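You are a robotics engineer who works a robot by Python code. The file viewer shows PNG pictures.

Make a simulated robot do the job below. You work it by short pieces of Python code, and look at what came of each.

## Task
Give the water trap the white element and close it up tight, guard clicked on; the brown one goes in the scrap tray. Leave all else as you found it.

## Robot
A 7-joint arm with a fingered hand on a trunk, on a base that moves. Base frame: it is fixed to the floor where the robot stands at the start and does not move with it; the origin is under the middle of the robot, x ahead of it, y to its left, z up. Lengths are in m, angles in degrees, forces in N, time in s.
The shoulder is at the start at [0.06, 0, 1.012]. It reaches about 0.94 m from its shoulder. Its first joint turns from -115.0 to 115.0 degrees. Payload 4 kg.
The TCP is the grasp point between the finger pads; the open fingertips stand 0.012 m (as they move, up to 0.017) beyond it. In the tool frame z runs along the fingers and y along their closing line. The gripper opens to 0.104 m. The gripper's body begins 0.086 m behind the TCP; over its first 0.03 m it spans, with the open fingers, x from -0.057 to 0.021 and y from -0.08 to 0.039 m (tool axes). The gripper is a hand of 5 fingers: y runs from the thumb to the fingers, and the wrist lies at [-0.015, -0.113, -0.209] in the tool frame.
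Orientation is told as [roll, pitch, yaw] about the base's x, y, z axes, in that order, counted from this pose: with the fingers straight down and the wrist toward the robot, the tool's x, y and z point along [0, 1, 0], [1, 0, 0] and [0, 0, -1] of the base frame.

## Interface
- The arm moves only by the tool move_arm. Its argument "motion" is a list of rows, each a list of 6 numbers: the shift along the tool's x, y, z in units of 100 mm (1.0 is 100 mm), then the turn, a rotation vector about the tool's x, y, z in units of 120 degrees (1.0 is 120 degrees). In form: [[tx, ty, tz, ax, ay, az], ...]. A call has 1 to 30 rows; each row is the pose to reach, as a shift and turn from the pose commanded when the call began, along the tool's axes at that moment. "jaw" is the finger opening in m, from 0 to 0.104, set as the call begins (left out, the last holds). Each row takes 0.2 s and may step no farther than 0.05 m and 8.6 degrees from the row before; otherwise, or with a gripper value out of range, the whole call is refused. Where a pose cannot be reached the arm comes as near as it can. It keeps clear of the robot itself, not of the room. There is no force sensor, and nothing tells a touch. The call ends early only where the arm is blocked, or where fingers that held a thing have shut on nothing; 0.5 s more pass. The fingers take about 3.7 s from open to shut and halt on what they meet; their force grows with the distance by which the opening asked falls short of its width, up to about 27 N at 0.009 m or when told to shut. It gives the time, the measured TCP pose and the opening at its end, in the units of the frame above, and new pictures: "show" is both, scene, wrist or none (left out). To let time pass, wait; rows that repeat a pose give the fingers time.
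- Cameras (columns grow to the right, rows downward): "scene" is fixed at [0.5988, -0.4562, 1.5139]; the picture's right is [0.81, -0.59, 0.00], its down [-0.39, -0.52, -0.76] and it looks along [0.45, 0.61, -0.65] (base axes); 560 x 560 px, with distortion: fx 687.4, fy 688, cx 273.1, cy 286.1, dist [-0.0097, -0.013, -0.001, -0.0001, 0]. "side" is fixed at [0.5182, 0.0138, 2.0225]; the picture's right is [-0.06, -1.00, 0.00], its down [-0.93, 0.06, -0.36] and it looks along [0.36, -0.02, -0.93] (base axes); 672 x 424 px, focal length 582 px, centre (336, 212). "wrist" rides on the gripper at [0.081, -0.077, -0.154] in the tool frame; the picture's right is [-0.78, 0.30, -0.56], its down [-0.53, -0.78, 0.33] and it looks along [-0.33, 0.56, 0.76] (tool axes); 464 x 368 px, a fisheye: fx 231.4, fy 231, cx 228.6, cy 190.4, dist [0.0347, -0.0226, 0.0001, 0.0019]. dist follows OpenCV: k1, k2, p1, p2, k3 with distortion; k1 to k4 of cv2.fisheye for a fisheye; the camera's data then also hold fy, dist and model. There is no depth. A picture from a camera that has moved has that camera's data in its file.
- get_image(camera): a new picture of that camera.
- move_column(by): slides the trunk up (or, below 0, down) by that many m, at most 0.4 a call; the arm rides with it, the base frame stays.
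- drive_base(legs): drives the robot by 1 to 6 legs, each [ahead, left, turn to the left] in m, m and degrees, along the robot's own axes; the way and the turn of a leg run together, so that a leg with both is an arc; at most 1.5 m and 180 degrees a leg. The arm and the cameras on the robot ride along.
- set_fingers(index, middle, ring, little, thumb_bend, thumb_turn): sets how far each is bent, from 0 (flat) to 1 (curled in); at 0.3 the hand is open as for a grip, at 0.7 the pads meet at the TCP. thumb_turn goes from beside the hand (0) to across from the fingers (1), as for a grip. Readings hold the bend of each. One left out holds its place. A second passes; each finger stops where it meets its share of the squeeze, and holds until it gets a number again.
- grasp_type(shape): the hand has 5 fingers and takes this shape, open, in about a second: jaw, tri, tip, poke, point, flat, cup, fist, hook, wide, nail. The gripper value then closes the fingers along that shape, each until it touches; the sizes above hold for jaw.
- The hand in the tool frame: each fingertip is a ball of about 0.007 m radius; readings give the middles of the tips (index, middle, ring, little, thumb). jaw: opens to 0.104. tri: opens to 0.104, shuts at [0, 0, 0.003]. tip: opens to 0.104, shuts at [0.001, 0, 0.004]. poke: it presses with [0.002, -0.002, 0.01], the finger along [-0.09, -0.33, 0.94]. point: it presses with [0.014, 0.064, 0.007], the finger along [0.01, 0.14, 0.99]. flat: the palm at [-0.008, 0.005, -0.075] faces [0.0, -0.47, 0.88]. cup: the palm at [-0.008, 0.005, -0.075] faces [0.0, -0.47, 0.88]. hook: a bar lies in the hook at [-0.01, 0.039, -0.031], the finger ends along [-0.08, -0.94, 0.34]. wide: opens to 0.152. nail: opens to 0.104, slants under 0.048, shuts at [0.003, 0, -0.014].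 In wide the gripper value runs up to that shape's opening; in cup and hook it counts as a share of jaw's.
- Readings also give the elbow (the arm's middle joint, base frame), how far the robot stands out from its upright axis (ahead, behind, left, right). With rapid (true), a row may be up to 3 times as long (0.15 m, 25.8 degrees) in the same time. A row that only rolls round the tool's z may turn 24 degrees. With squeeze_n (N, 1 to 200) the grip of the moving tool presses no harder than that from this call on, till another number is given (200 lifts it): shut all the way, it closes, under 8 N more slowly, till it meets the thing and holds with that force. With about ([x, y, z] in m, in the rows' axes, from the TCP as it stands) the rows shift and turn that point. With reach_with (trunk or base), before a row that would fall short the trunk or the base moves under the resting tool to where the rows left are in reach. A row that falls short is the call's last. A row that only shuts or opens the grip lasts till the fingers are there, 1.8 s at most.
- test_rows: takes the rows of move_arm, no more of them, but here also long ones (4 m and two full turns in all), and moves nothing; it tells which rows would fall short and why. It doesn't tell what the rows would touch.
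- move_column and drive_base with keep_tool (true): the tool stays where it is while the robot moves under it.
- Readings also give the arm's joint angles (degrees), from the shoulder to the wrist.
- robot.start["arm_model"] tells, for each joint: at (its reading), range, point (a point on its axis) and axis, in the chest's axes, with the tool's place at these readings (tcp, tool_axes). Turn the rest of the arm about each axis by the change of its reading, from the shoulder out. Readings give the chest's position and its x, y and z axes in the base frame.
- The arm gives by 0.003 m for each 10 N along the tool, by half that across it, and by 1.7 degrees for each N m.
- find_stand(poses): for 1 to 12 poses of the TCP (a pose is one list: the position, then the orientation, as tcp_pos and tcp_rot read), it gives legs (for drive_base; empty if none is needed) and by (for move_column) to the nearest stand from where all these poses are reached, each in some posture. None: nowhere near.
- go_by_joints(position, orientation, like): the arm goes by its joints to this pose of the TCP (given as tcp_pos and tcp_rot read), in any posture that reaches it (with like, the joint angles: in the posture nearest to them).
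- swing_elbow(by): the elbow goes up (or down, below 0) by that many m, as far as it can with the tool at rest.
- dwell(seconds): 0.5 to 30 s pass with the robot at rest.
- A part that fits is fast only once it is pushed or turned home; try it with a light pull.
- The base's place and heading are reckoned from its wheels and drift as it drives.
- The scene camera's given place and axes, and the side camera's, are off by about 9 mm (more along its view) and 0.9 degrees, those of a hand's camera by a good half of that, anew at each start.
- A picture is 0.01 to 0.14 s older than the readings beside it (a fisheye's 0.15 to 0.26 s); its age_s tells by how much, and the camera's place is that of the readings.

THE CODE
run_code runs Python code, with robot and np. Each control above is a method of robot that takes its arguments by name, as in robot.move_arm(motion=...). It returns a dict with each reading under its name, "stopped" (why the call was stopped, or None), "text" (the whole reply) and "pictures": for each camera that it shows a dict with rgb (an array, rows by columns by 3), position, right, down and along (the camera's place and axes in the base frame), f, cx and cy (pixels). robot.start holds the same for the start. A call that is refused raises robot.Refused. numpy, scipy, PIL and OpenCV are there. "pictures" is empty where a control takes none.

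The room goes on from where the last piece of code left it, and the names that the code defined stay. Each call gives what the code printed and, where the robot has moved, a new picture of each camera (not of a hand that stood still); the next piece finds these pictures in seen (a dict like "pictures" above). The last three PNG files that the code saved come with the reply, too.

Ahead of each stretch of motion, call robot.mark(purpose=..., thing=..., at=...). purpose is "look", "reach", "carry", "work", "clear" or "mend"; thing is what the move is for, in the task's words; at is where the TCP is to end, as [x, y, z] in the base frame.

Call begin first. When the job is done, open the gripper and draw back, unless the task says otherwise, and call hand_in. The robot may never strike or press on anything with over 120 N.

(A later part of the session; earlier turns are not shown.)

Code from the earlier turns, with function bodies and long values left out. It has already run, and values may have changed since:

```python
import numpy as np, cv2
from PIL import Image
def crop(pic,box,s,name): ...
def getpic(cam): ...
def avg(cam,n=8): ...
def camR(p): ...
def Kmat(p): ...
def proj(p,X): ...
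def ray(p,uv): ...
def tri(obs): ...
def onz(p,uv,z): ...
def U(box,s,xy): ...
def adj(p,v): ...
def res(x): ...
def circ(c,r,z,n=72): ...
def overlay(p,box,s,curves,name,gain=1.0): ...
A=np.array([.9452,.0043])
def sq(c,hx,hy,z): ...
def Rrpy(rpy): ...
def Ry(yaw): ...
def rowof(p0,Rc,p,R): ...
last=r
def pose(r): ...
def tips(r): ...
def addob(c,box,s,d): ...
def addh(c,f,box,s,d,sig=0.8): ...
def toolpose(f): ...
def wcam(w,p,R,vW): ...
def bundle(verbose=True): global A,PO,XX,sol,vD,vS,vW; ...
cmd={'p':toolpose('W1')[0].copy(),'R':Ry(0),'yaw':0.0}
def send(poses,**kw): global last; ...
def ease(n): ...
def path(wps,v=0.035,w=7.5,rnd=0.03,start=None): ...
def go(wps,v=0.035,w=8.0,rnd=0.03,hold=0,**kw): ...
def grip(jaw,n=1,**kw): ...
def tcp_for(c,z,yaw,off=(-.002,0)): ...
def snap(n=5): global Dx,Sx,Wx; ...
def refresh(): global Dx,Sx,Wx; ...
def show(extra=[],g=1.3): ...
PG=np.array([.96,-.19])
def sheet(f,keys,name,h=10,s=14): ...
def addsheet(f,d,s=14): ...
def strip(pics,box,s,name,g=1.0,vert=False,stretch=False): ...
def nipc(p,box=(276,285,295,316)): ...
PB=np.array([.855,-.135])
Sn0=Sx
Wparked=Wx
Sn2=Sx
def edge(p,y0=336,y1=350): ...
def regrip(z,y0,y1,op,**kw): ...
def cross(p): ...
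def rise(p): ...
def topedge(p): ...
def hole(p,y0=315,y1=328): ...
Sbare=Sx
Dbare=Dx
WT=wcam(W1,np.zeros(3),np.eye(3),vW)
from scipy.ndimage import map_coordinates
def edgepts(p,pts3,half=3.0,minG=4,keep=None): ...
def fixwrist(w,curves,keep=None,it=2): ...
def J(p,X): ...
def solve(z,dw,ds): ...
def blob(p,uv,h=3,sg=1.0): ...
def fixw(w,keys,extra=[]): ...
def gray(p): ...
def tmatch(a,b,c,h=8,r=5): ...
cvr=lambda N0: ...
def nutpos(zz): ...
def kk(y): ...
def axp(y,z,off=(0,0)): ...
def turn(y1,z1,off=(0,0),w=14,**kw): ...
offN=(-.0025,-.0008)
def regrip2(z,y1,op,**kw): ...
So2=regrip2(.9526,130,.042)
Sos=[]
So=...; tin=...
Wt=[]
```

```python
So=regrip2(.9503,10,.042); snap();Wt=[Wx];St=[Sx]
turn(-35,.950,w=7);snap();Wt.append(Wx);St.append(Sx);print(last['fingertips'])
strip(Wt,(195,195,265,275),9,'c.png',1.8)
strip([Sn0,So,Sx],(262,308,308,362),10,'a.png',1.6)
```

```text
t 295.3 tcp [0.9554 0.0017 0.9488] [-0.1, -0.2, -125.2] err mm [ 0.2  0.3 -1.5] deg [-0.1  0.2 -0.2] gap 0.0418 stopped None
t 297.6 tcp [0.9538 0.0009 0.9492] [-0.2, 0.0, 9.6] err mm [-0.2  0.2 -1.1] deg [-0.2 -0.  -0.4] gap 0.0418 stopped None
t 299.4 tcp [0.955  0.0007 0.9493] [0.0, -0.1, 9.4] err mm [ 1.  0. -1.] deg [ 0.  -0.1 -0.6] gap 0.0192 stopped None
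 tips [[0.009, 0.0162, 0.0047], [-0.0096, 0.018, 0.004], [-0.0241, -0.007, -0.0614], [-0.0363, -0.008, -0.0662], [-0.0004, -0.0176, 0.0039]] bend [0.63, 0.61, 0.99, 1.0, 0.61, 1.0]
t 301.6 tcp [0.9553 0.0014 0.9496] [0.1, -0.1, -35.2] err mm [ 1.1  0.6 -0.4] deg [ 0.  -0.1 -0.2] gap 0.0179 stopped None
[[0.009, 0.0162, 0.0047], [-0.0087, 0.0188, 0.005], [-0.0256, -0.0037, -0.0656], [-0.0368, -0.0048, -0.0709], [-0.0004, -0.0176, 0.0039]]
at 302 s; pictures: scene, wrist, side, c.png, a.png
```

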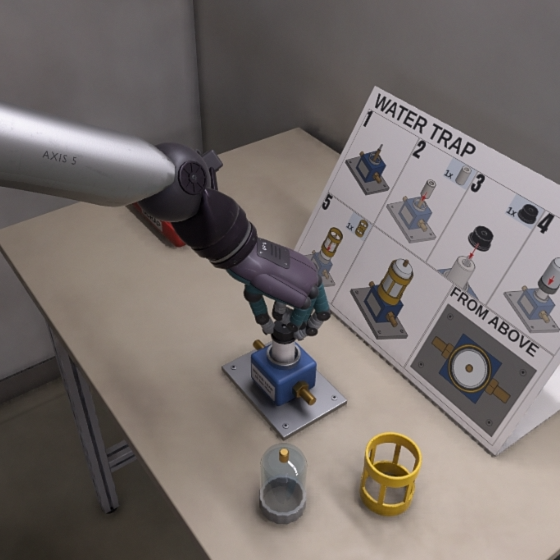

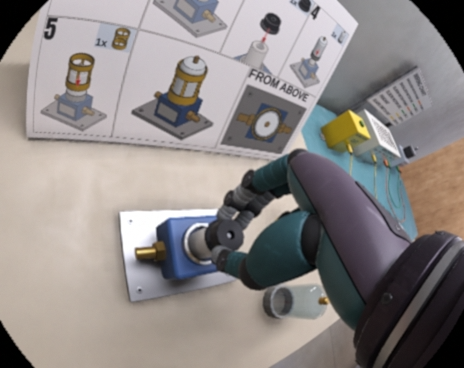

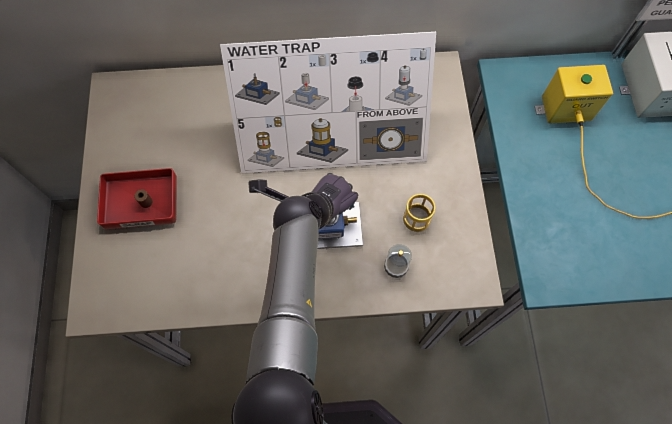

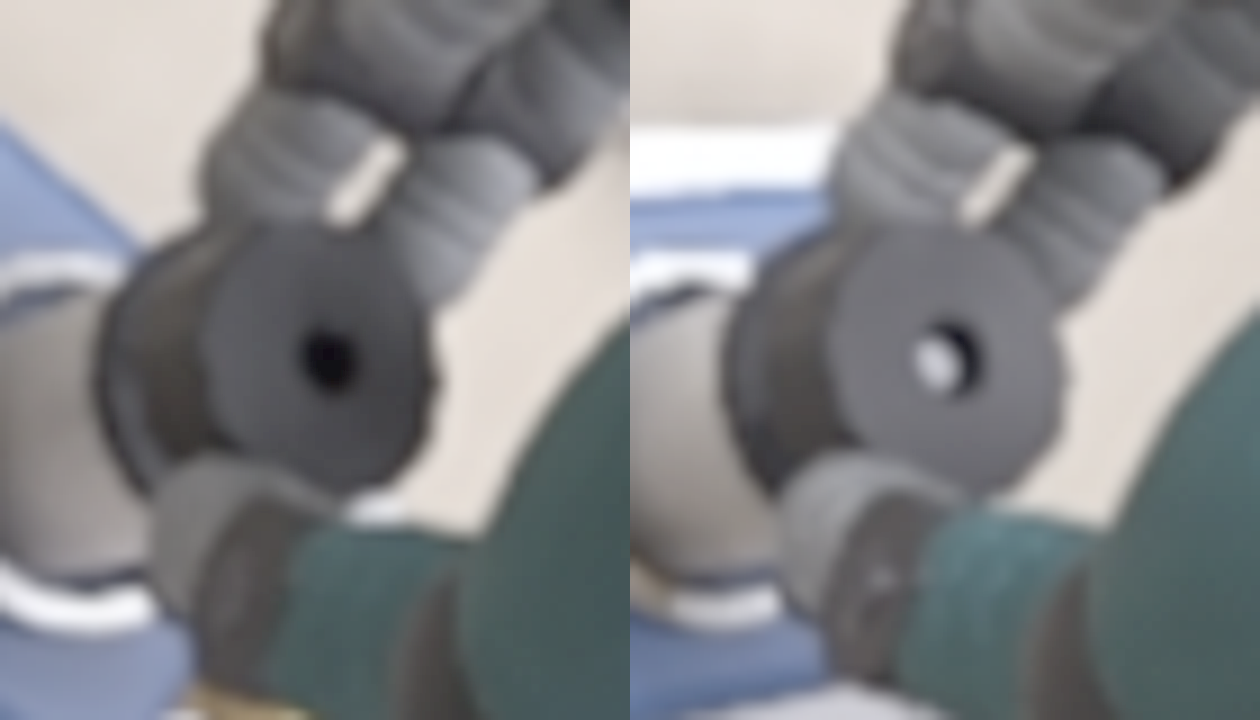

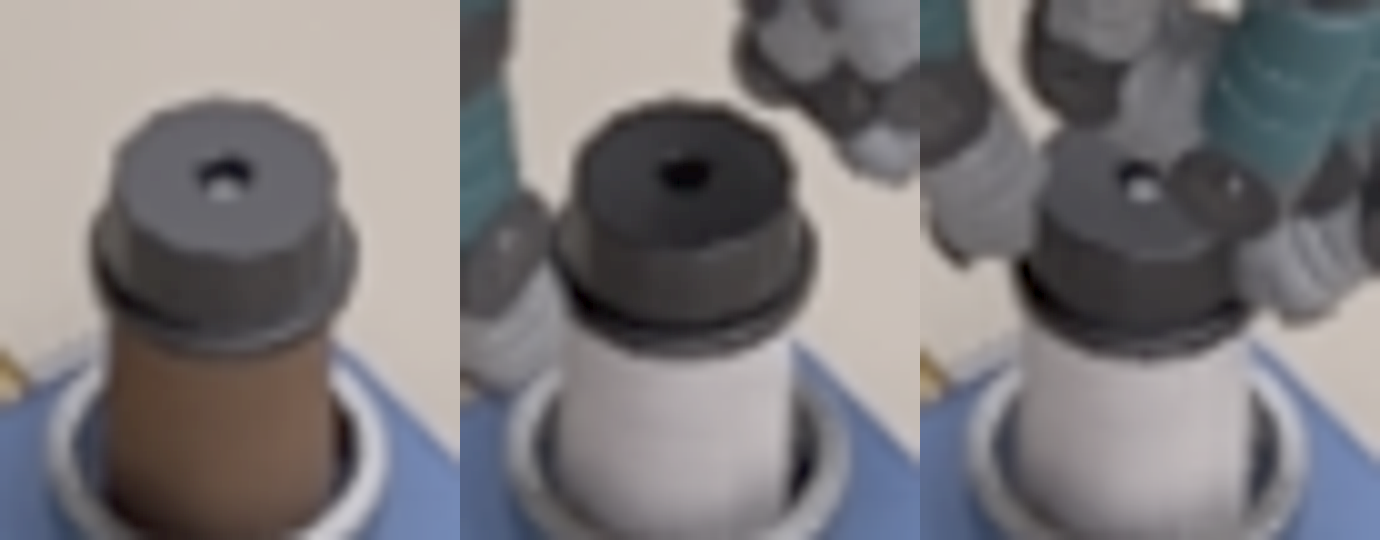

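```python
def lobes(w,c0=(-.001,-.0005),z=-.0025,r0=.0128,a0=0,a1=360,half=.003):
    """radial edge position of the knob in the tool frame, per angle"""
    an=np.radians(np.arange(a0,a1,3.)); rs=np.linspace(r0-half,r0+half,49); im=((w['rgb']/255.)**2.2).mean(2); out=[];st=[]
    for a in an:
        P=np.c_[c0[0]+rs*np.cos(a),c0[1]+rs*np.sin(a),np.full(49,z)]; uv=proj(WT,P); g=map_coordinates(im,[uv[:,1],uv[:,0]],order=3)
        d=np.clip(np.gradient(g),0,None)**2; out.append((rs*d).sum()/(d.sum()+1e-12)); st.append(g[-1]-g[0])
    return np.degrees(an),np.array(out)*1000,np.array(st)
def phase(w,n=12,a0=192,a1=265):
    a,r,s=lobes(w,a0=a0,a1=a1); t=np.radians(a); M=np.c_[np.ones_like(t),np.cos(t),np.sin(t),np.cos(n*t),np.sin(n*t)]
    x,res,_,_=np.linalg.lstsq(M,r,rcond=None); return round(float(np.degrees(np.arctan2(x[4],x[3]))/n),1),round(float(np.hypot(x[3],x[4])),2),res.round(2)
for n in (10,12,14,16): print(n,phase(Wparked,n,90,265),phase(Wt[0],n),phase(Wt[1],n))
turn(-80,.950,w=7);snap();Wt.append(Wx);St.append(Sx);print(last['fingertips'])
print([phase(w) for w in Wt])
strip(Wt[-2:],(195,195,265,275),9,'c.png',1.8)
```

```text
10 (-4.0, 0.29, array([13.06])) (-4.4, 0.05, array([0.41])) (-13.9, 0.18, array([2.08]))
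12 (14.3, 0.12, array([15.03])) (6.2, 0.1, array([0.33])) (1.3, 0.22, array([1.9]))
14 (-6.2, 0.08, array([15.25])) (11.6, 0.08, array([0.35])) (9.0, 0.29, array([1.38]))
16 (4.3, 0.11, array([15.06])) (-10.1, 0.07, array([0.37])) (-8.2, 0.3, array([1.34]))
t 303.8 tcp [0.958  0.0023 0.9498] [-0.1, -0.4, -79.7] err mm [ 3.3  1.3 -0.2] deg [-0.4  0.   0.3] gap 0.0176 stopped None
[[0.0089, 0.015, 0.0034], [-0.0119, 0.0181, 0.0051], [-0.0256, -0.0037, -0.0656], [-0.0368, -0.0048, -0.0709], [0.0004, -0.0175, 0.0034]]
[(6.2, 0.1, array([0.33])), (1.3, 0.22, array([1.9])), (1.8, 0.27, array([1.97]))]
at 304 s; pictures: scene, wrist, side, c.png
```

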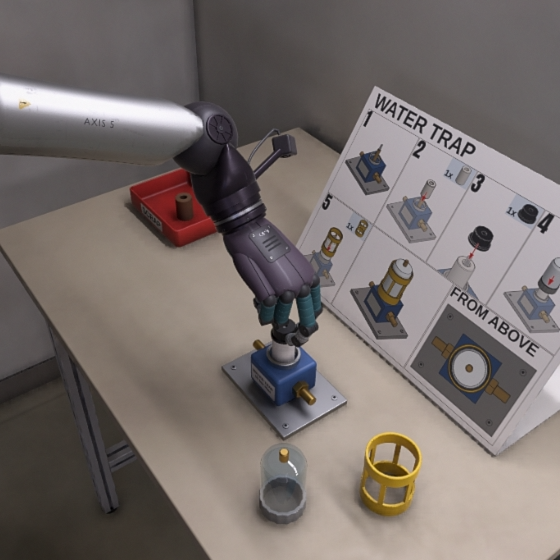

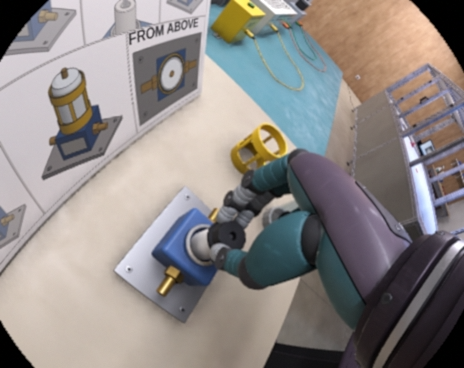

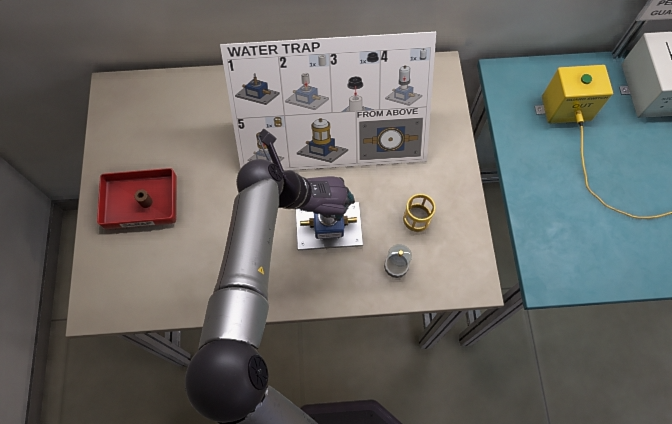

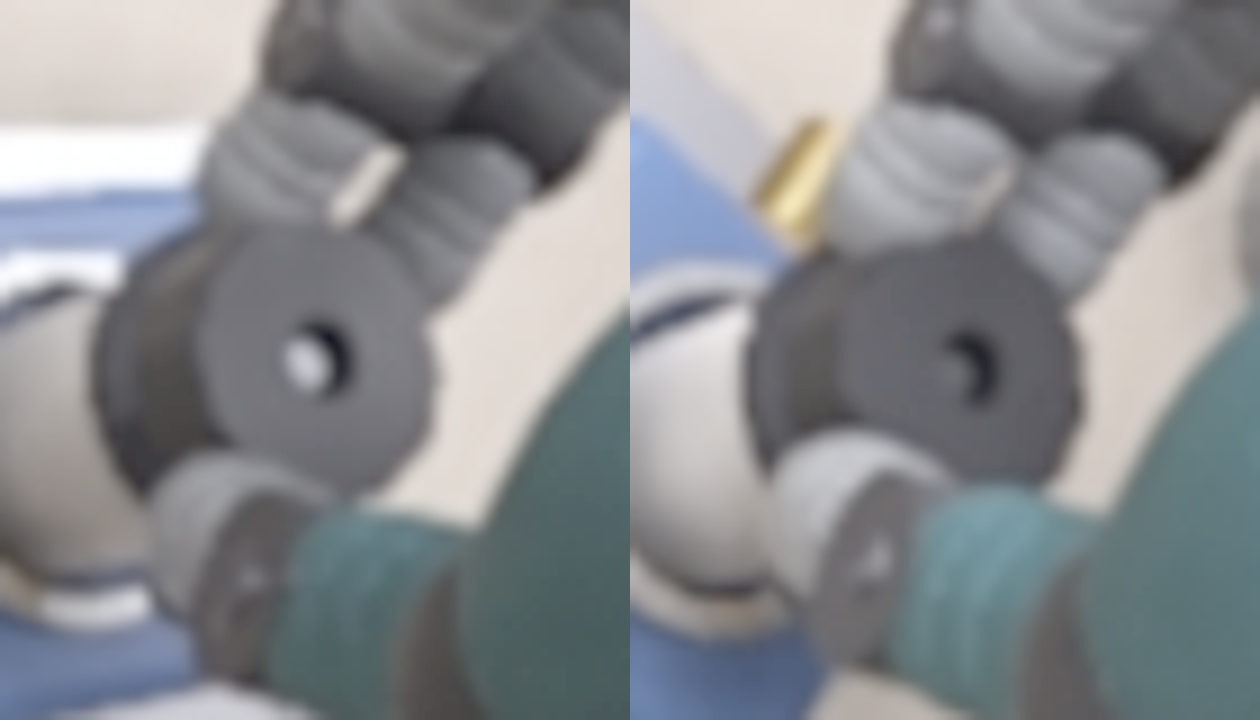

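```python
turn(-100,.950,w=6);snap(8);Wt.append(Wx);St.append(Sx);print(last['fingertips'])
strip(Wt[-2:],(195,195,265,275),9,'c.png',1.8)
strip(St[-2:],(262,308,308,362),14,'a.png',1.8)
```

```text
t 305.3 tcp [0.9568 0.0009 0.9495] [0.1, -0.5, -99.9] err mm [ 1.9 -0.3 -0.5] deg [-0.5 -0.   0.1] gap 0.0168 stopped None
[[0.0092, 0.0146, 0.0022], [-0.0119, 0.0181, 0.0051], [-0.0256, -0.0037, -0.0656], [-0.0368, -0.0048, -0.0709], [-0.0024, -0.0182, 0.0029]]
at 305 s; pictures: scene, wrist, side, c.png, a.png
```

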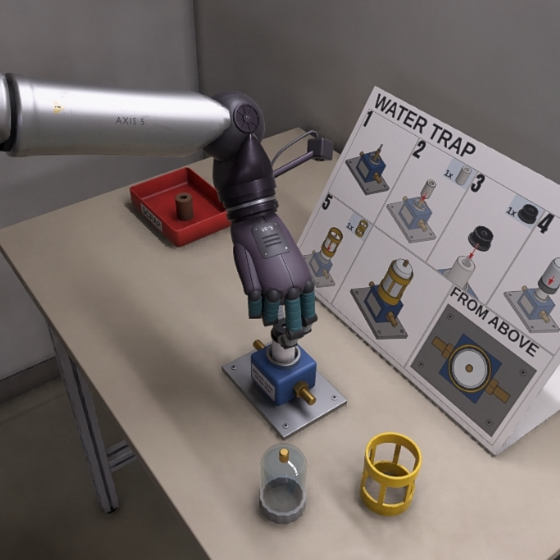

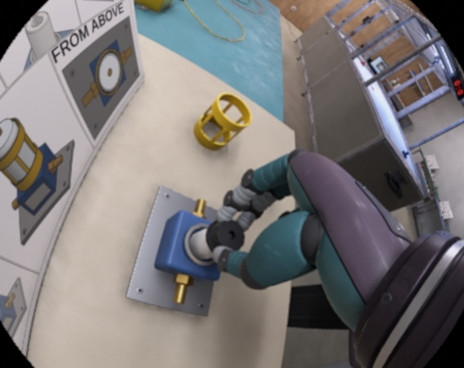

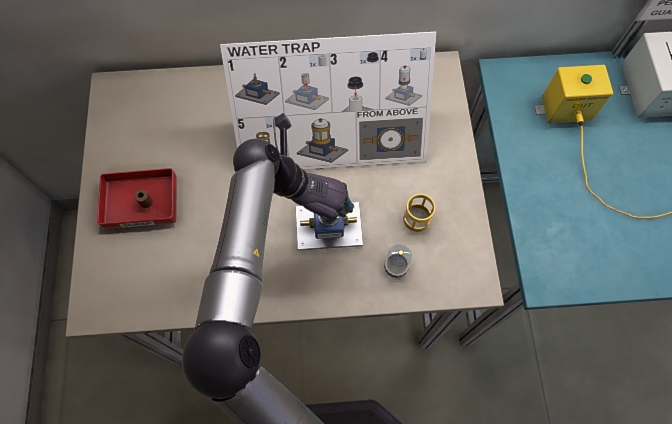

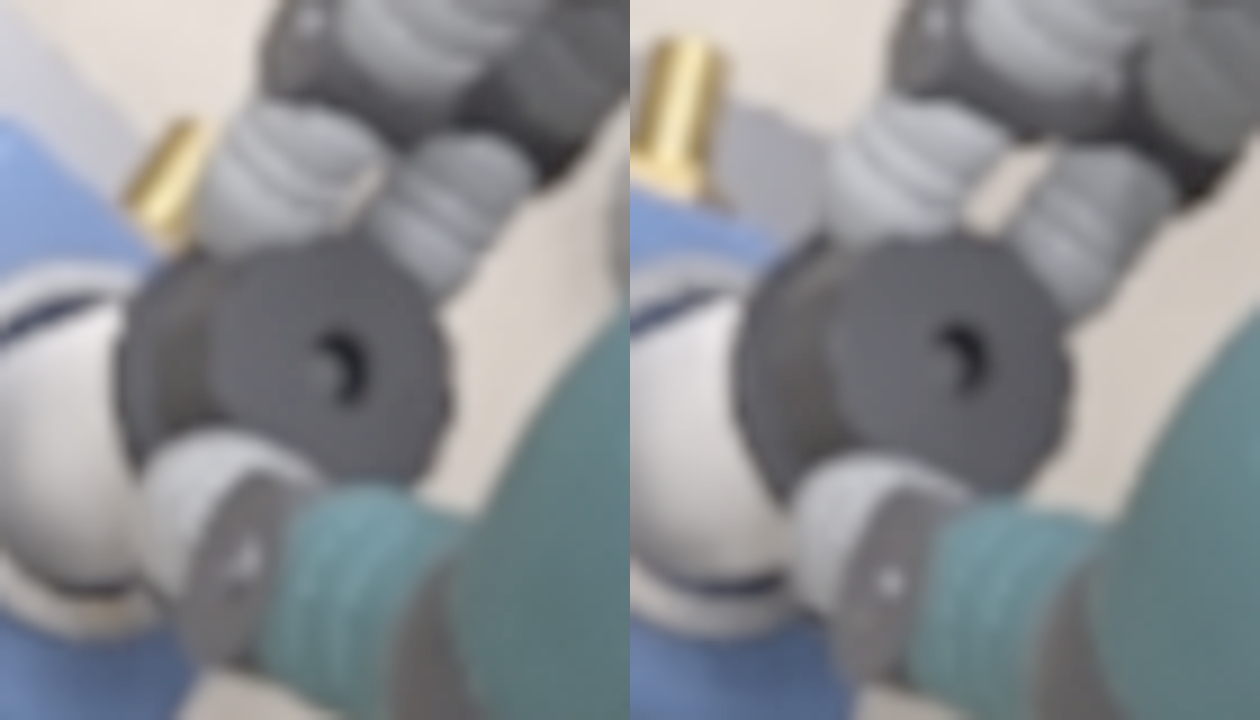

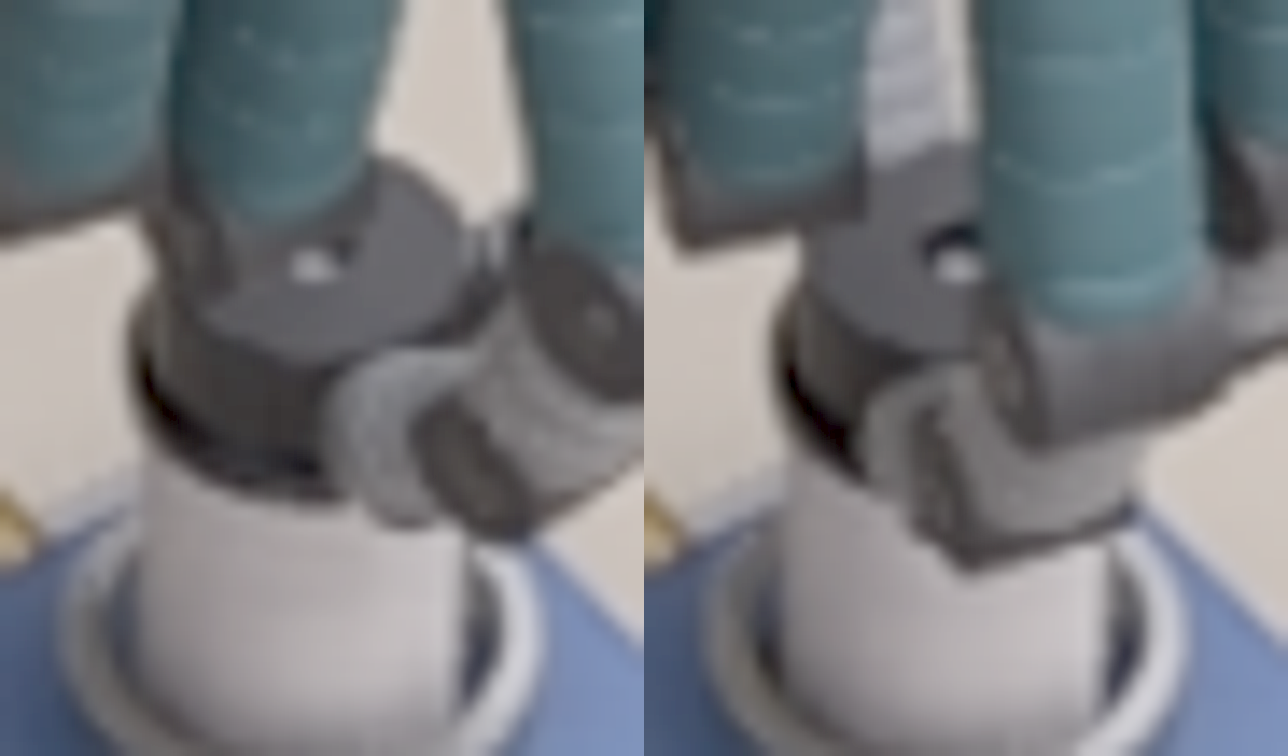

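```python
def rect(w,c,z=-.0025,yaw=None,n=400,span=.018):
    """top view of the knob, tool frame (or world-aligned with yaw)"""
    u=np.linspace(-span,span,n); X,Y=np.meshgrid(u,u)
    P=np.c_[X.ravel(),Y.ravel(),np.zeros(n*n)]
    if yaw is not None: P=P@Ry(yaw)
    P=P+np.array([c[0],c[1],z]); uv=proj(WT,P).reshape(n,n,2).astype(np.float32)
    im=cv2.remap(w['rgb'],uv[...,0],uv[...,1],cv2.INTER_CUBIC); im=np.clip((im/255.)**(1/1.6)*1.5,0,1)*255; return im.astype(np.uint8)
cs=[U((195,195),9,xy) for xy in((325,360),(318,360),(335,370),(327,363))]
tiles=[rect(w,onz(WT,c,-.0025),n=350) for w,c in zip(Wt,cs)]
for t in tiles:
    for a in range(0,360,18): cv2.line(t,(int(175+150*np.cos(np.radians(a))),int(175+150*np.sin(np.radians(a)))),(int(175+165*np.cos(np.radians(a))),int(175+165*np.sin(np.radians(a)))),(255,0,0) if a%36==0 else (0,0,255),1)
Image.fromarray(np.vstack([np.hstack(tiles[:2]),np.hstack(tiles[2:])])).resize((1050,1050)).save('a.png')
for w,c in zip(Wt,cs):
    a,r,s=lobes(w,c0=onz(WT,c,-.0025),a0=153,a1=232); print((r-r.mean()).round(2))
print(a)
```

```text
[-0.02  0.14  0.24  0.26  0.18  0.04 -0.11 -0.2  -0.17 -0.    0.18  0.27
  0.24  0.2   0.16  0.11  0.02 -0.04 -0.08 -0.02  0.06  0.07 -0.02 -0.18
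 -0.34 -0.46 -0.51]
[ 0.21  0.39  0.51  0.39  0.13  0.03  0.08  0.19  0.32  0.46  0.5   0.42
  0.32  0.17  0.01 -0.11 -0.19 -0.18 -0.1  -0.04 -0.07 -0.19 -0.34 -0.52
 -0.72 -0.84 -0.79]
[ 0.67  0.59  0.66  0.74  0.77  0.83  0.86  0.82  0.62  0.46  0.42  0.46
  0.53  0.61  0.7   0.68  0.51  0.25 -0.02 -0.19 -0.35 -0.77 -1.28 -1.75
 -2.07 -2.31 -2.43]
[ 0.2   0.17  0.16  0.14  0.1   0.06  0.06  0.18  0.35  0.39  0.37  0.38
  0.34  0.22  0.03 -0.14 -0.24 -0.22 -0.15 -0.15 -0.16 -0.19 -0.23 -0.29
 -0.36 -0.45 -0.58]
[153. 156. 159. 162. 165. 168. 171. 174. 177. 180. 183. 186. 189. 192.
 195. 198. 201. 204. 207. 210. 213. 216. 219. 222. 225. 228. 231.]
at 305 s; pictures: a.png
```

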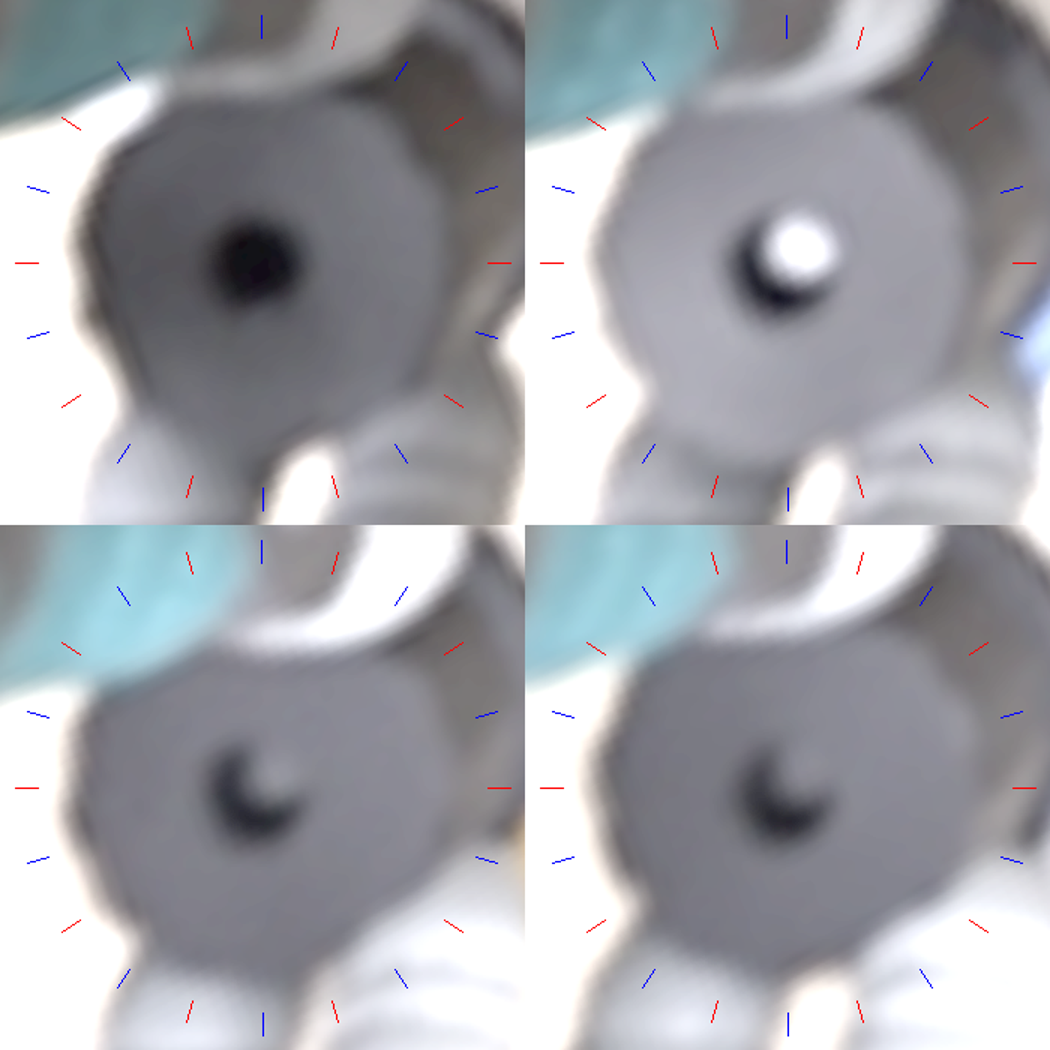

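```python
turn(-122,.950,w=4,squeeze_n=200,jaw=0.0);snap(8);Wt.append(Wx);St.append(Sx);print(last['fingertips'])
strip(Wt[-2:],(195,195,265,275),9,'c.png',1.8)
c=cs[-1]+tmatch(Wt[-2],Wx,(231,235),h=5,r=3)[0]
a,r,s=lobes(Wx,c0=onz(WT,c,-.0025),a0=153,a1=232); print((r-r.mean()).round(2))
# parked parts
overlay(Sbare,(245,420,435,535),7,[circ(PB,.0255,.843),circ(PB,.005,.938),circ(PG,.0295,.913),circ(PG,.0295,.843)],'a.png')
overlay(Dbare,(375,185,445,285),11,[circ(PB,.0255,.843),circ(PB,.005,.938),circ(PG,.0295,.913),circ(PG,.0295,.843)],'b.png')
```

```text
t 307.5 tcp [0.9526 0.0047 0.9498] [-0.2, -0.3, -121.9] err mm [-2.6  3.4 -0.2] deg [-0.1  0.3  0.1] gap 0.0148 stopped None
[[0.012, 0.0169, 0.004], [-0.0141, 0.0085, 0.0006], [-0.0256, -0.0037, -0.0656], [-0.0368, -0.0048, -0.0709], [-0.0014, -0.0154, 0.0016]]
[-0.86 -0.52 -0.23 -0.07  0.16  0.37  0.9   1.02  0.86  0.58  0.32  0.15
  0.12  0.17  0.24  0.31  0.41  0.4   0.28  0.07 -0.17 -0.36 -0.43 -0.47
 -0.58 -0.96 -1.71]
at 307 s; pictures: scene, wrist, side, c.png, a.png, b.png
```

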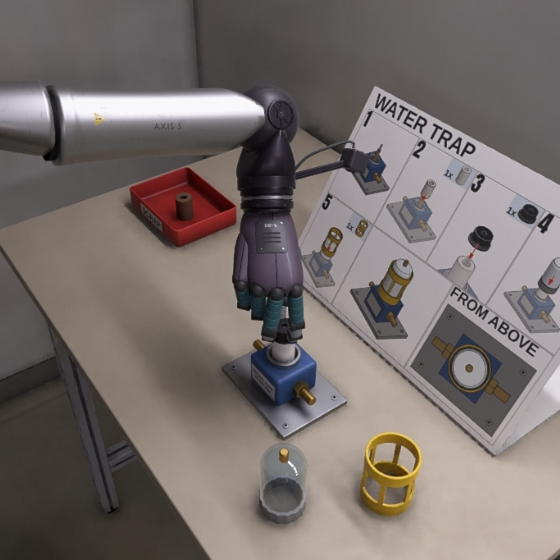

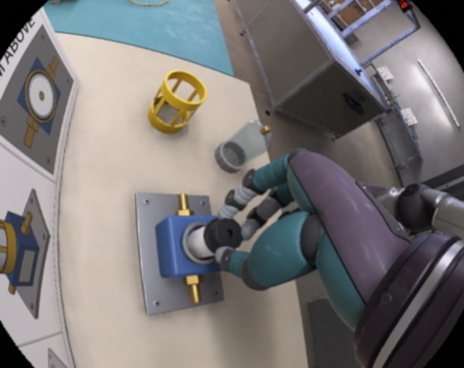

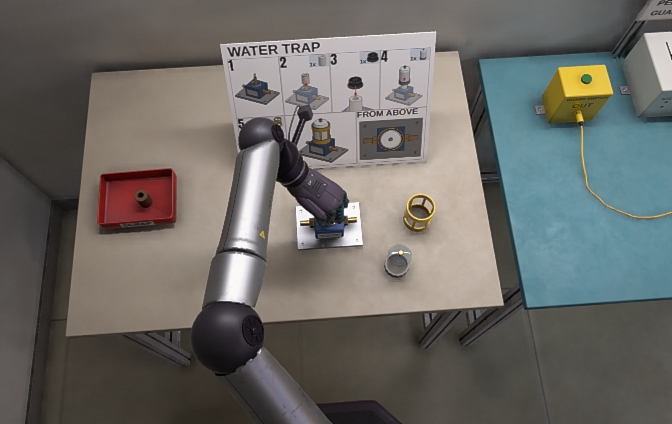

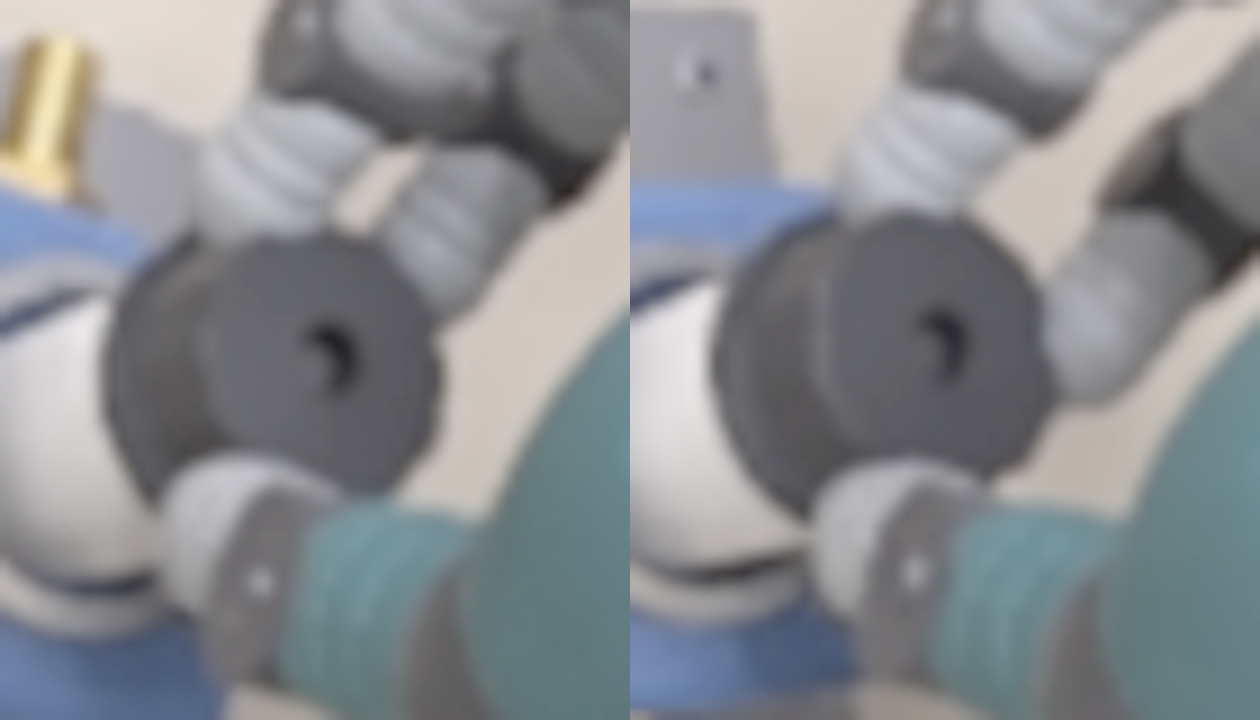

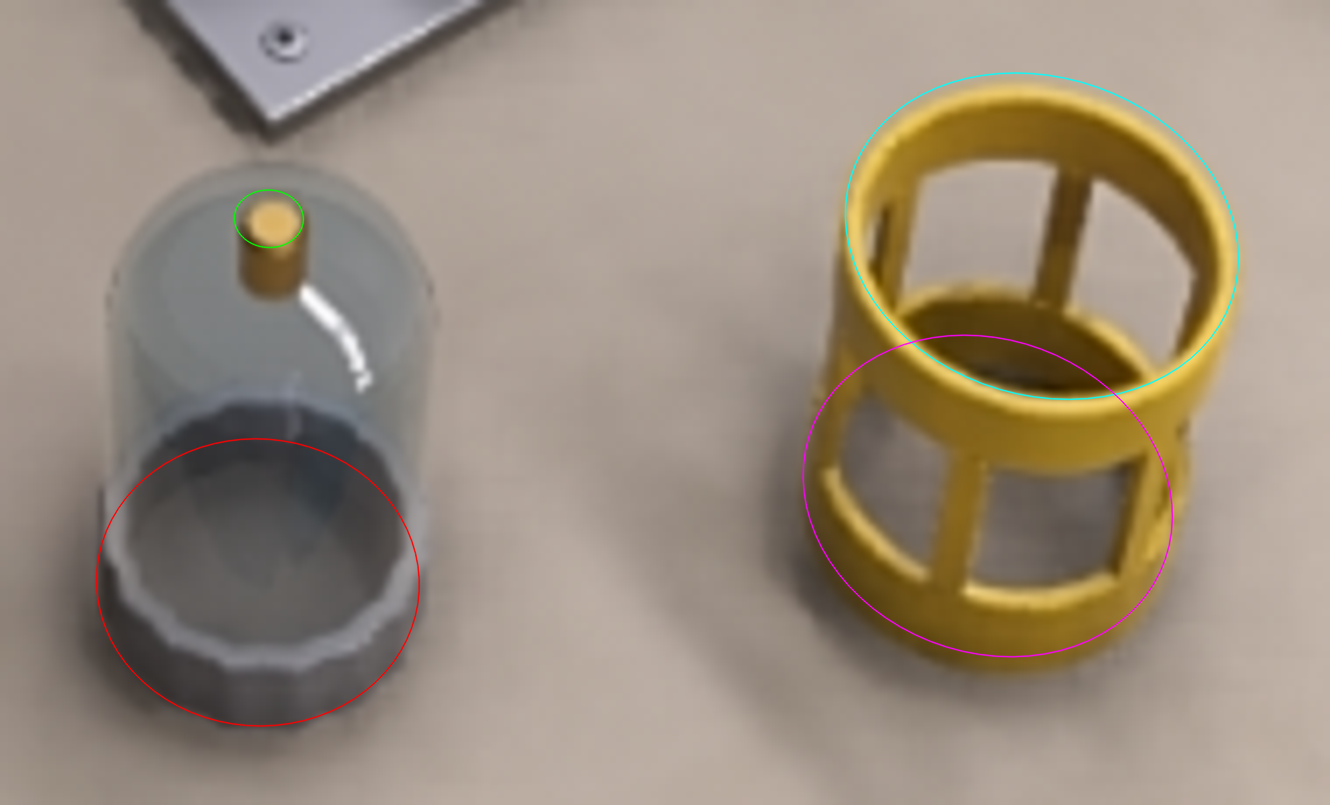

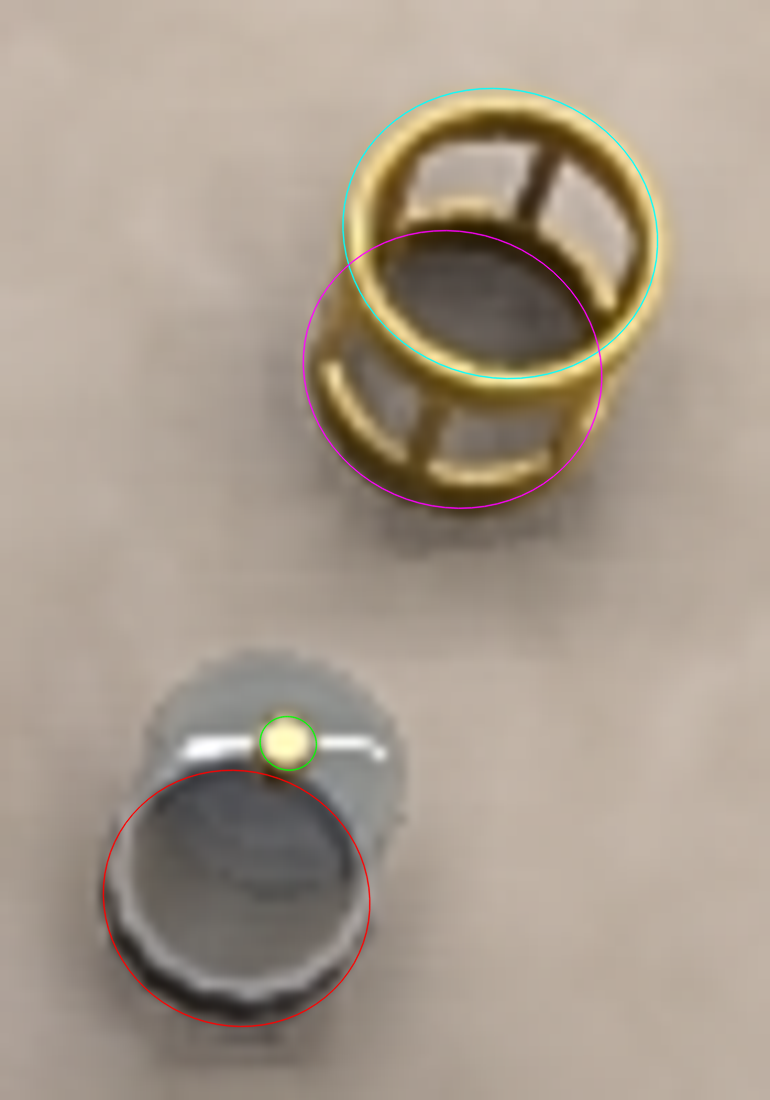

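```python
robot.mark(purpose='clear',thing='black nut of the water trap',at=[A[0],A[1],.99])
grip(.045)
snap();Wnt=Wx
q=np.array([.855,-.135,.9035])
robot.mark(purpose='reach',thing='bowl of the water trap',at=list(q))
c=cmd['p'].copy()
go([[c[0],c[1],.998,-112],[q[0]+.01,q[1]+.015,.995,5],[q[0],q[1],.955,22],[q[0],q[1],q[2],25]],v=.028,rnd=.025,jaw=.07)
snap(8);show([circ(PB,.0255,.843),circ(PB,.005,.938)])
strip([Sn0,Sx],(262,308,308,362),13,'c.png',1.6)
```

```text
t 309.1 tcp [0.9553 0.002  0.9494] [0.0, 0.0, -122.1] err mm [ 0.1  0.7 -0.6] deg [ 0.   0.  -0.1] gap 0.0468 stopped None
 tips [[0.0083, 0.0294, 0.0044], [-0.009, 0.0298, 0.0037], [-0.0254, -0.0061, -0.0558], [-0.0375, -0.008, -0.0623], [0.0003, -0.0313, 0.0025]] bend [0.53, 0.53, 0.96, 0.97, 0.51, 1.0]
t 314.8 tcp [ 0.8541 -0.1354  0.9041] [0.0, 0.1, 24.9] err mm [-0.9 -0.4  0.6] deg [-0.   0.1 -0.1] gap 0.0664 stopped None
scene box (211, 414)
at 315 s; pictures: scene, wrist, side, a.png, b.png, c.png
```

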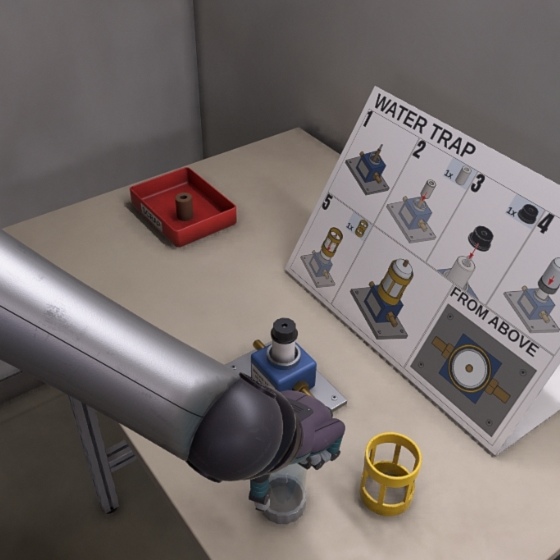

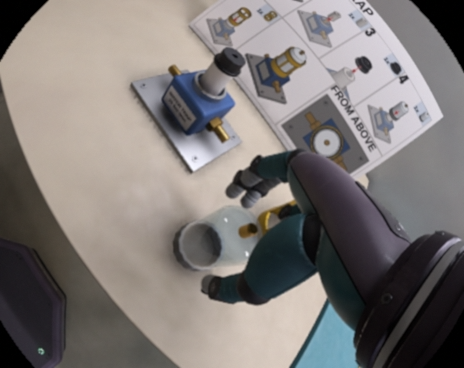

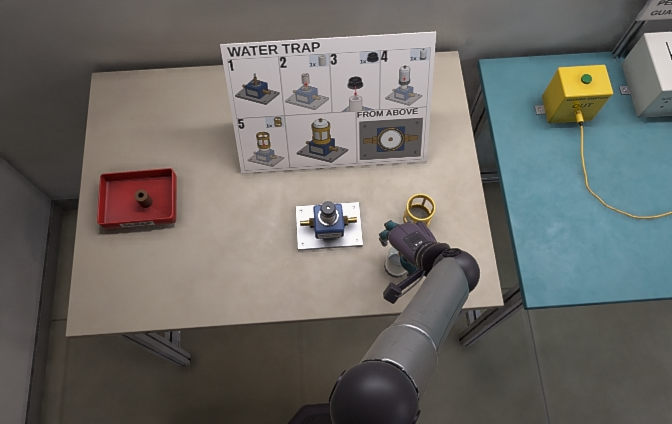

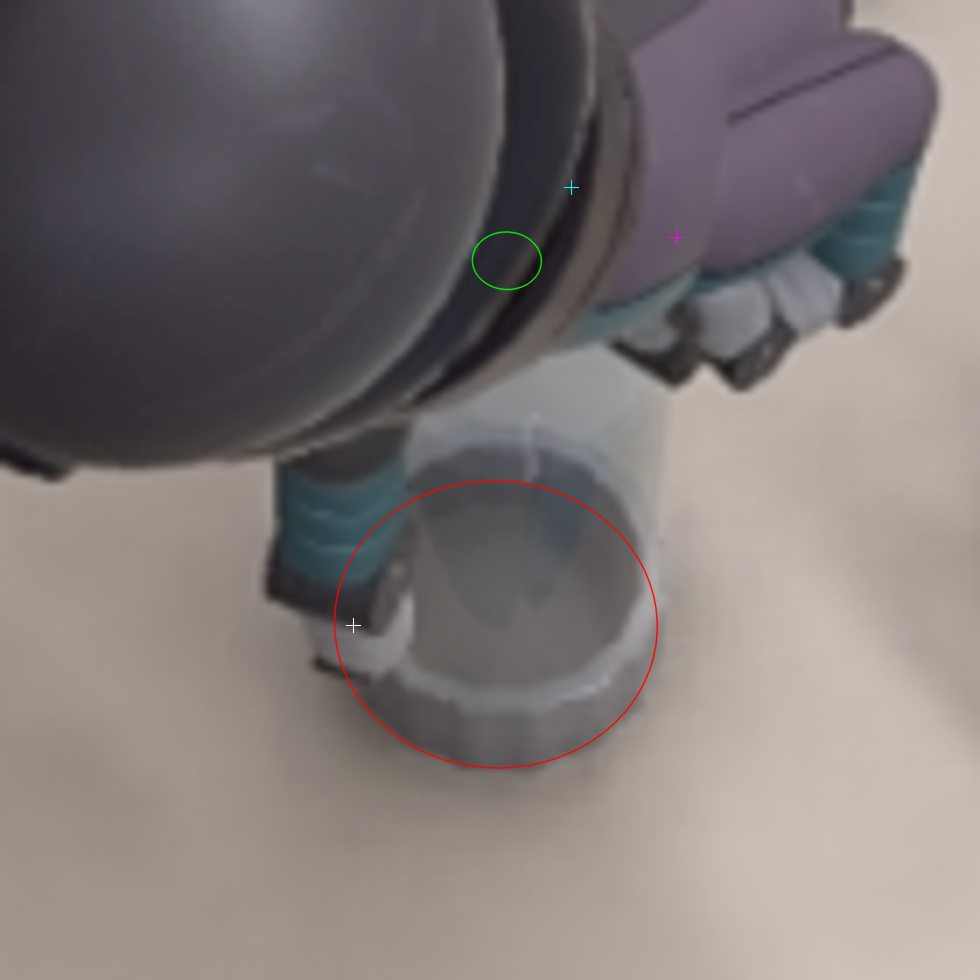

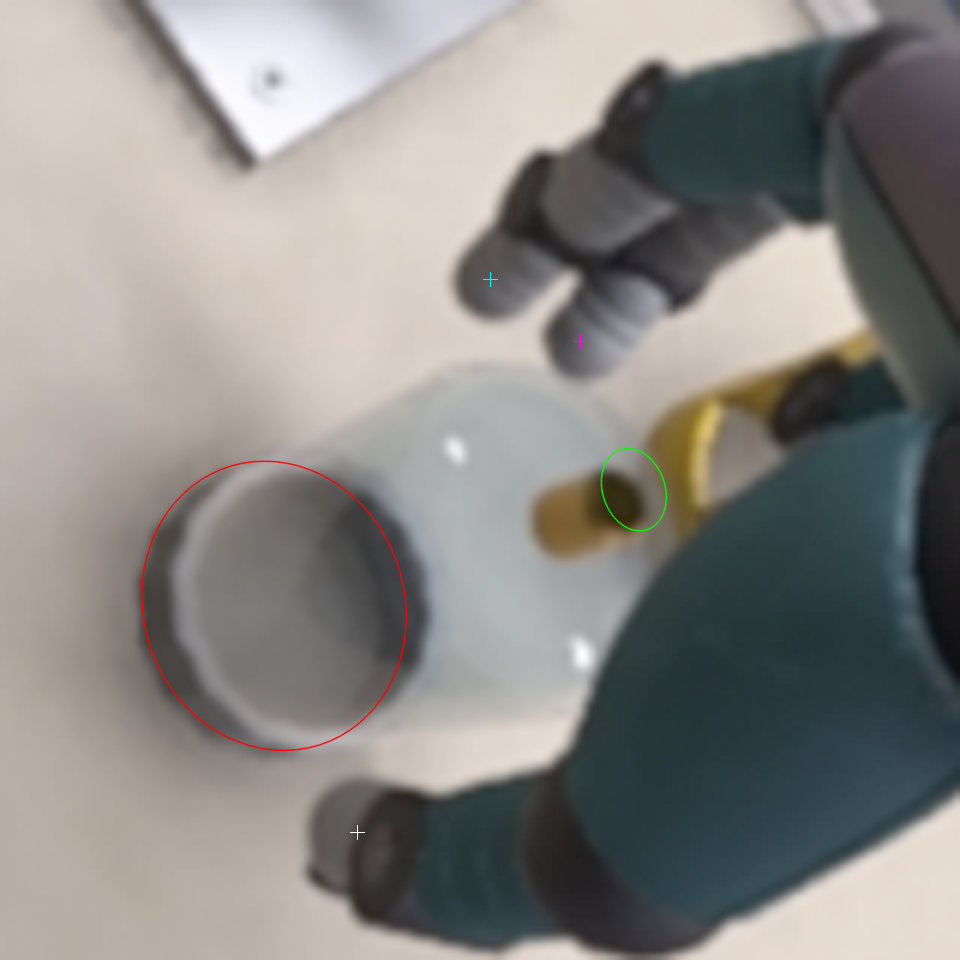

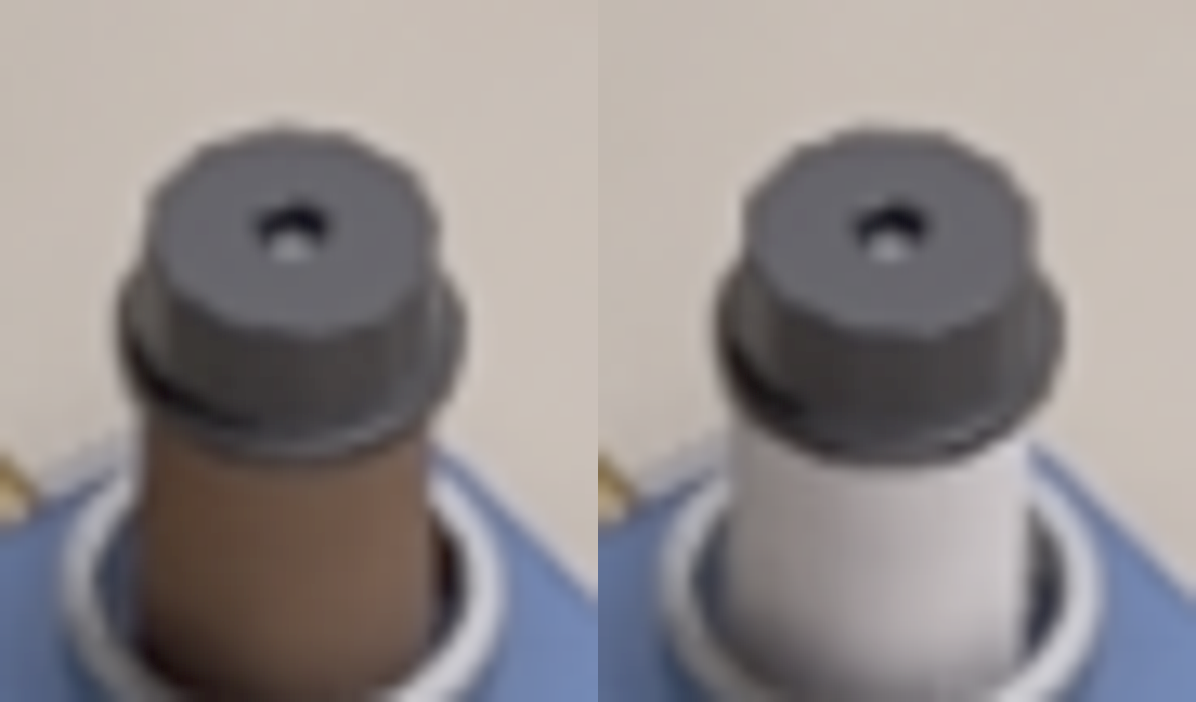

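```python
Snt=Sx;print((topedge(Sn0)-topedge(Sx))/.61)
p=cmd['p']+cmd['R']@np.array([.0005,-.0005,.0005])
go([[p[0],p[1],p[2],25]],v=.005,jaw=0.0,hold=8,squeeze_n=200);print(last['fingertips'])
snap();Wc0=Wx
b=axp(130,.975)
wps=[[p[0],p[1],.97,32],[p[0]+.02,p[1]+.03,1.04,60],[b[0],b[1],1.04,105],[b[0],b[1],1.022,112]]
t=robot.test_rows(motion=[rowof(cmd['p'],cmd['R'],w[:3],Ry(w[3])) for w in wps+[[b[0],b[1],.975,130]]])['text'].split('\n')[0];print(t)
if t.startswith('every'):
    robot.mark(purpose='carry',thing='bowl of the water trap',at=[A[0],A[1],.964])
    go(wps,v=.025,rnd=.025)
    snap(8);show([circ(A,.0255,.962),circ(A,.005,1.056)]);print(last['fingertips'])
    strip([Wc0,Wx],(165,190,275,285),6,'c.png',1.2)
```

```text
0.0128392545044059
t 317.7 tcp [ 0.8537 -0.1343  0.9024] [0.0, 0.1, 24.9] err mm [-0.6  0.5 -0.6] deg [-0.   0.1 -0.1] gap 0.0379 stopped None
[[0.0092, 0.026, 0.0038], [-0.0091, 0.028, 0.0037], [-0.0253, -0.0052, -0.0652], [-0.0369, -0.0059, -0.0713], [0.0006, -0.0291, 0.0028]]
every row is in reach
t 321.7 tcp [ 0.9546 -0.0002  1.022 ] [0.0, -0.1, 111.9] err mm [ 1.2 -0.8  0. ] deg [ 0.1  0.  -0.1] gap 0.0373 stopped None
scene box (214, 225)
[[0.0092, 0.026, 0.0038], [-0.0091, 0.028, 0.0037], [-0.0253, -0.0052, -0.0652], [-0.0369, -0.0059, -0.0713], [0.0006, -0.0291, 0.0028]]
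at 322 s; pictures: scene, wrist, side, a.png, b.png, c.png
```

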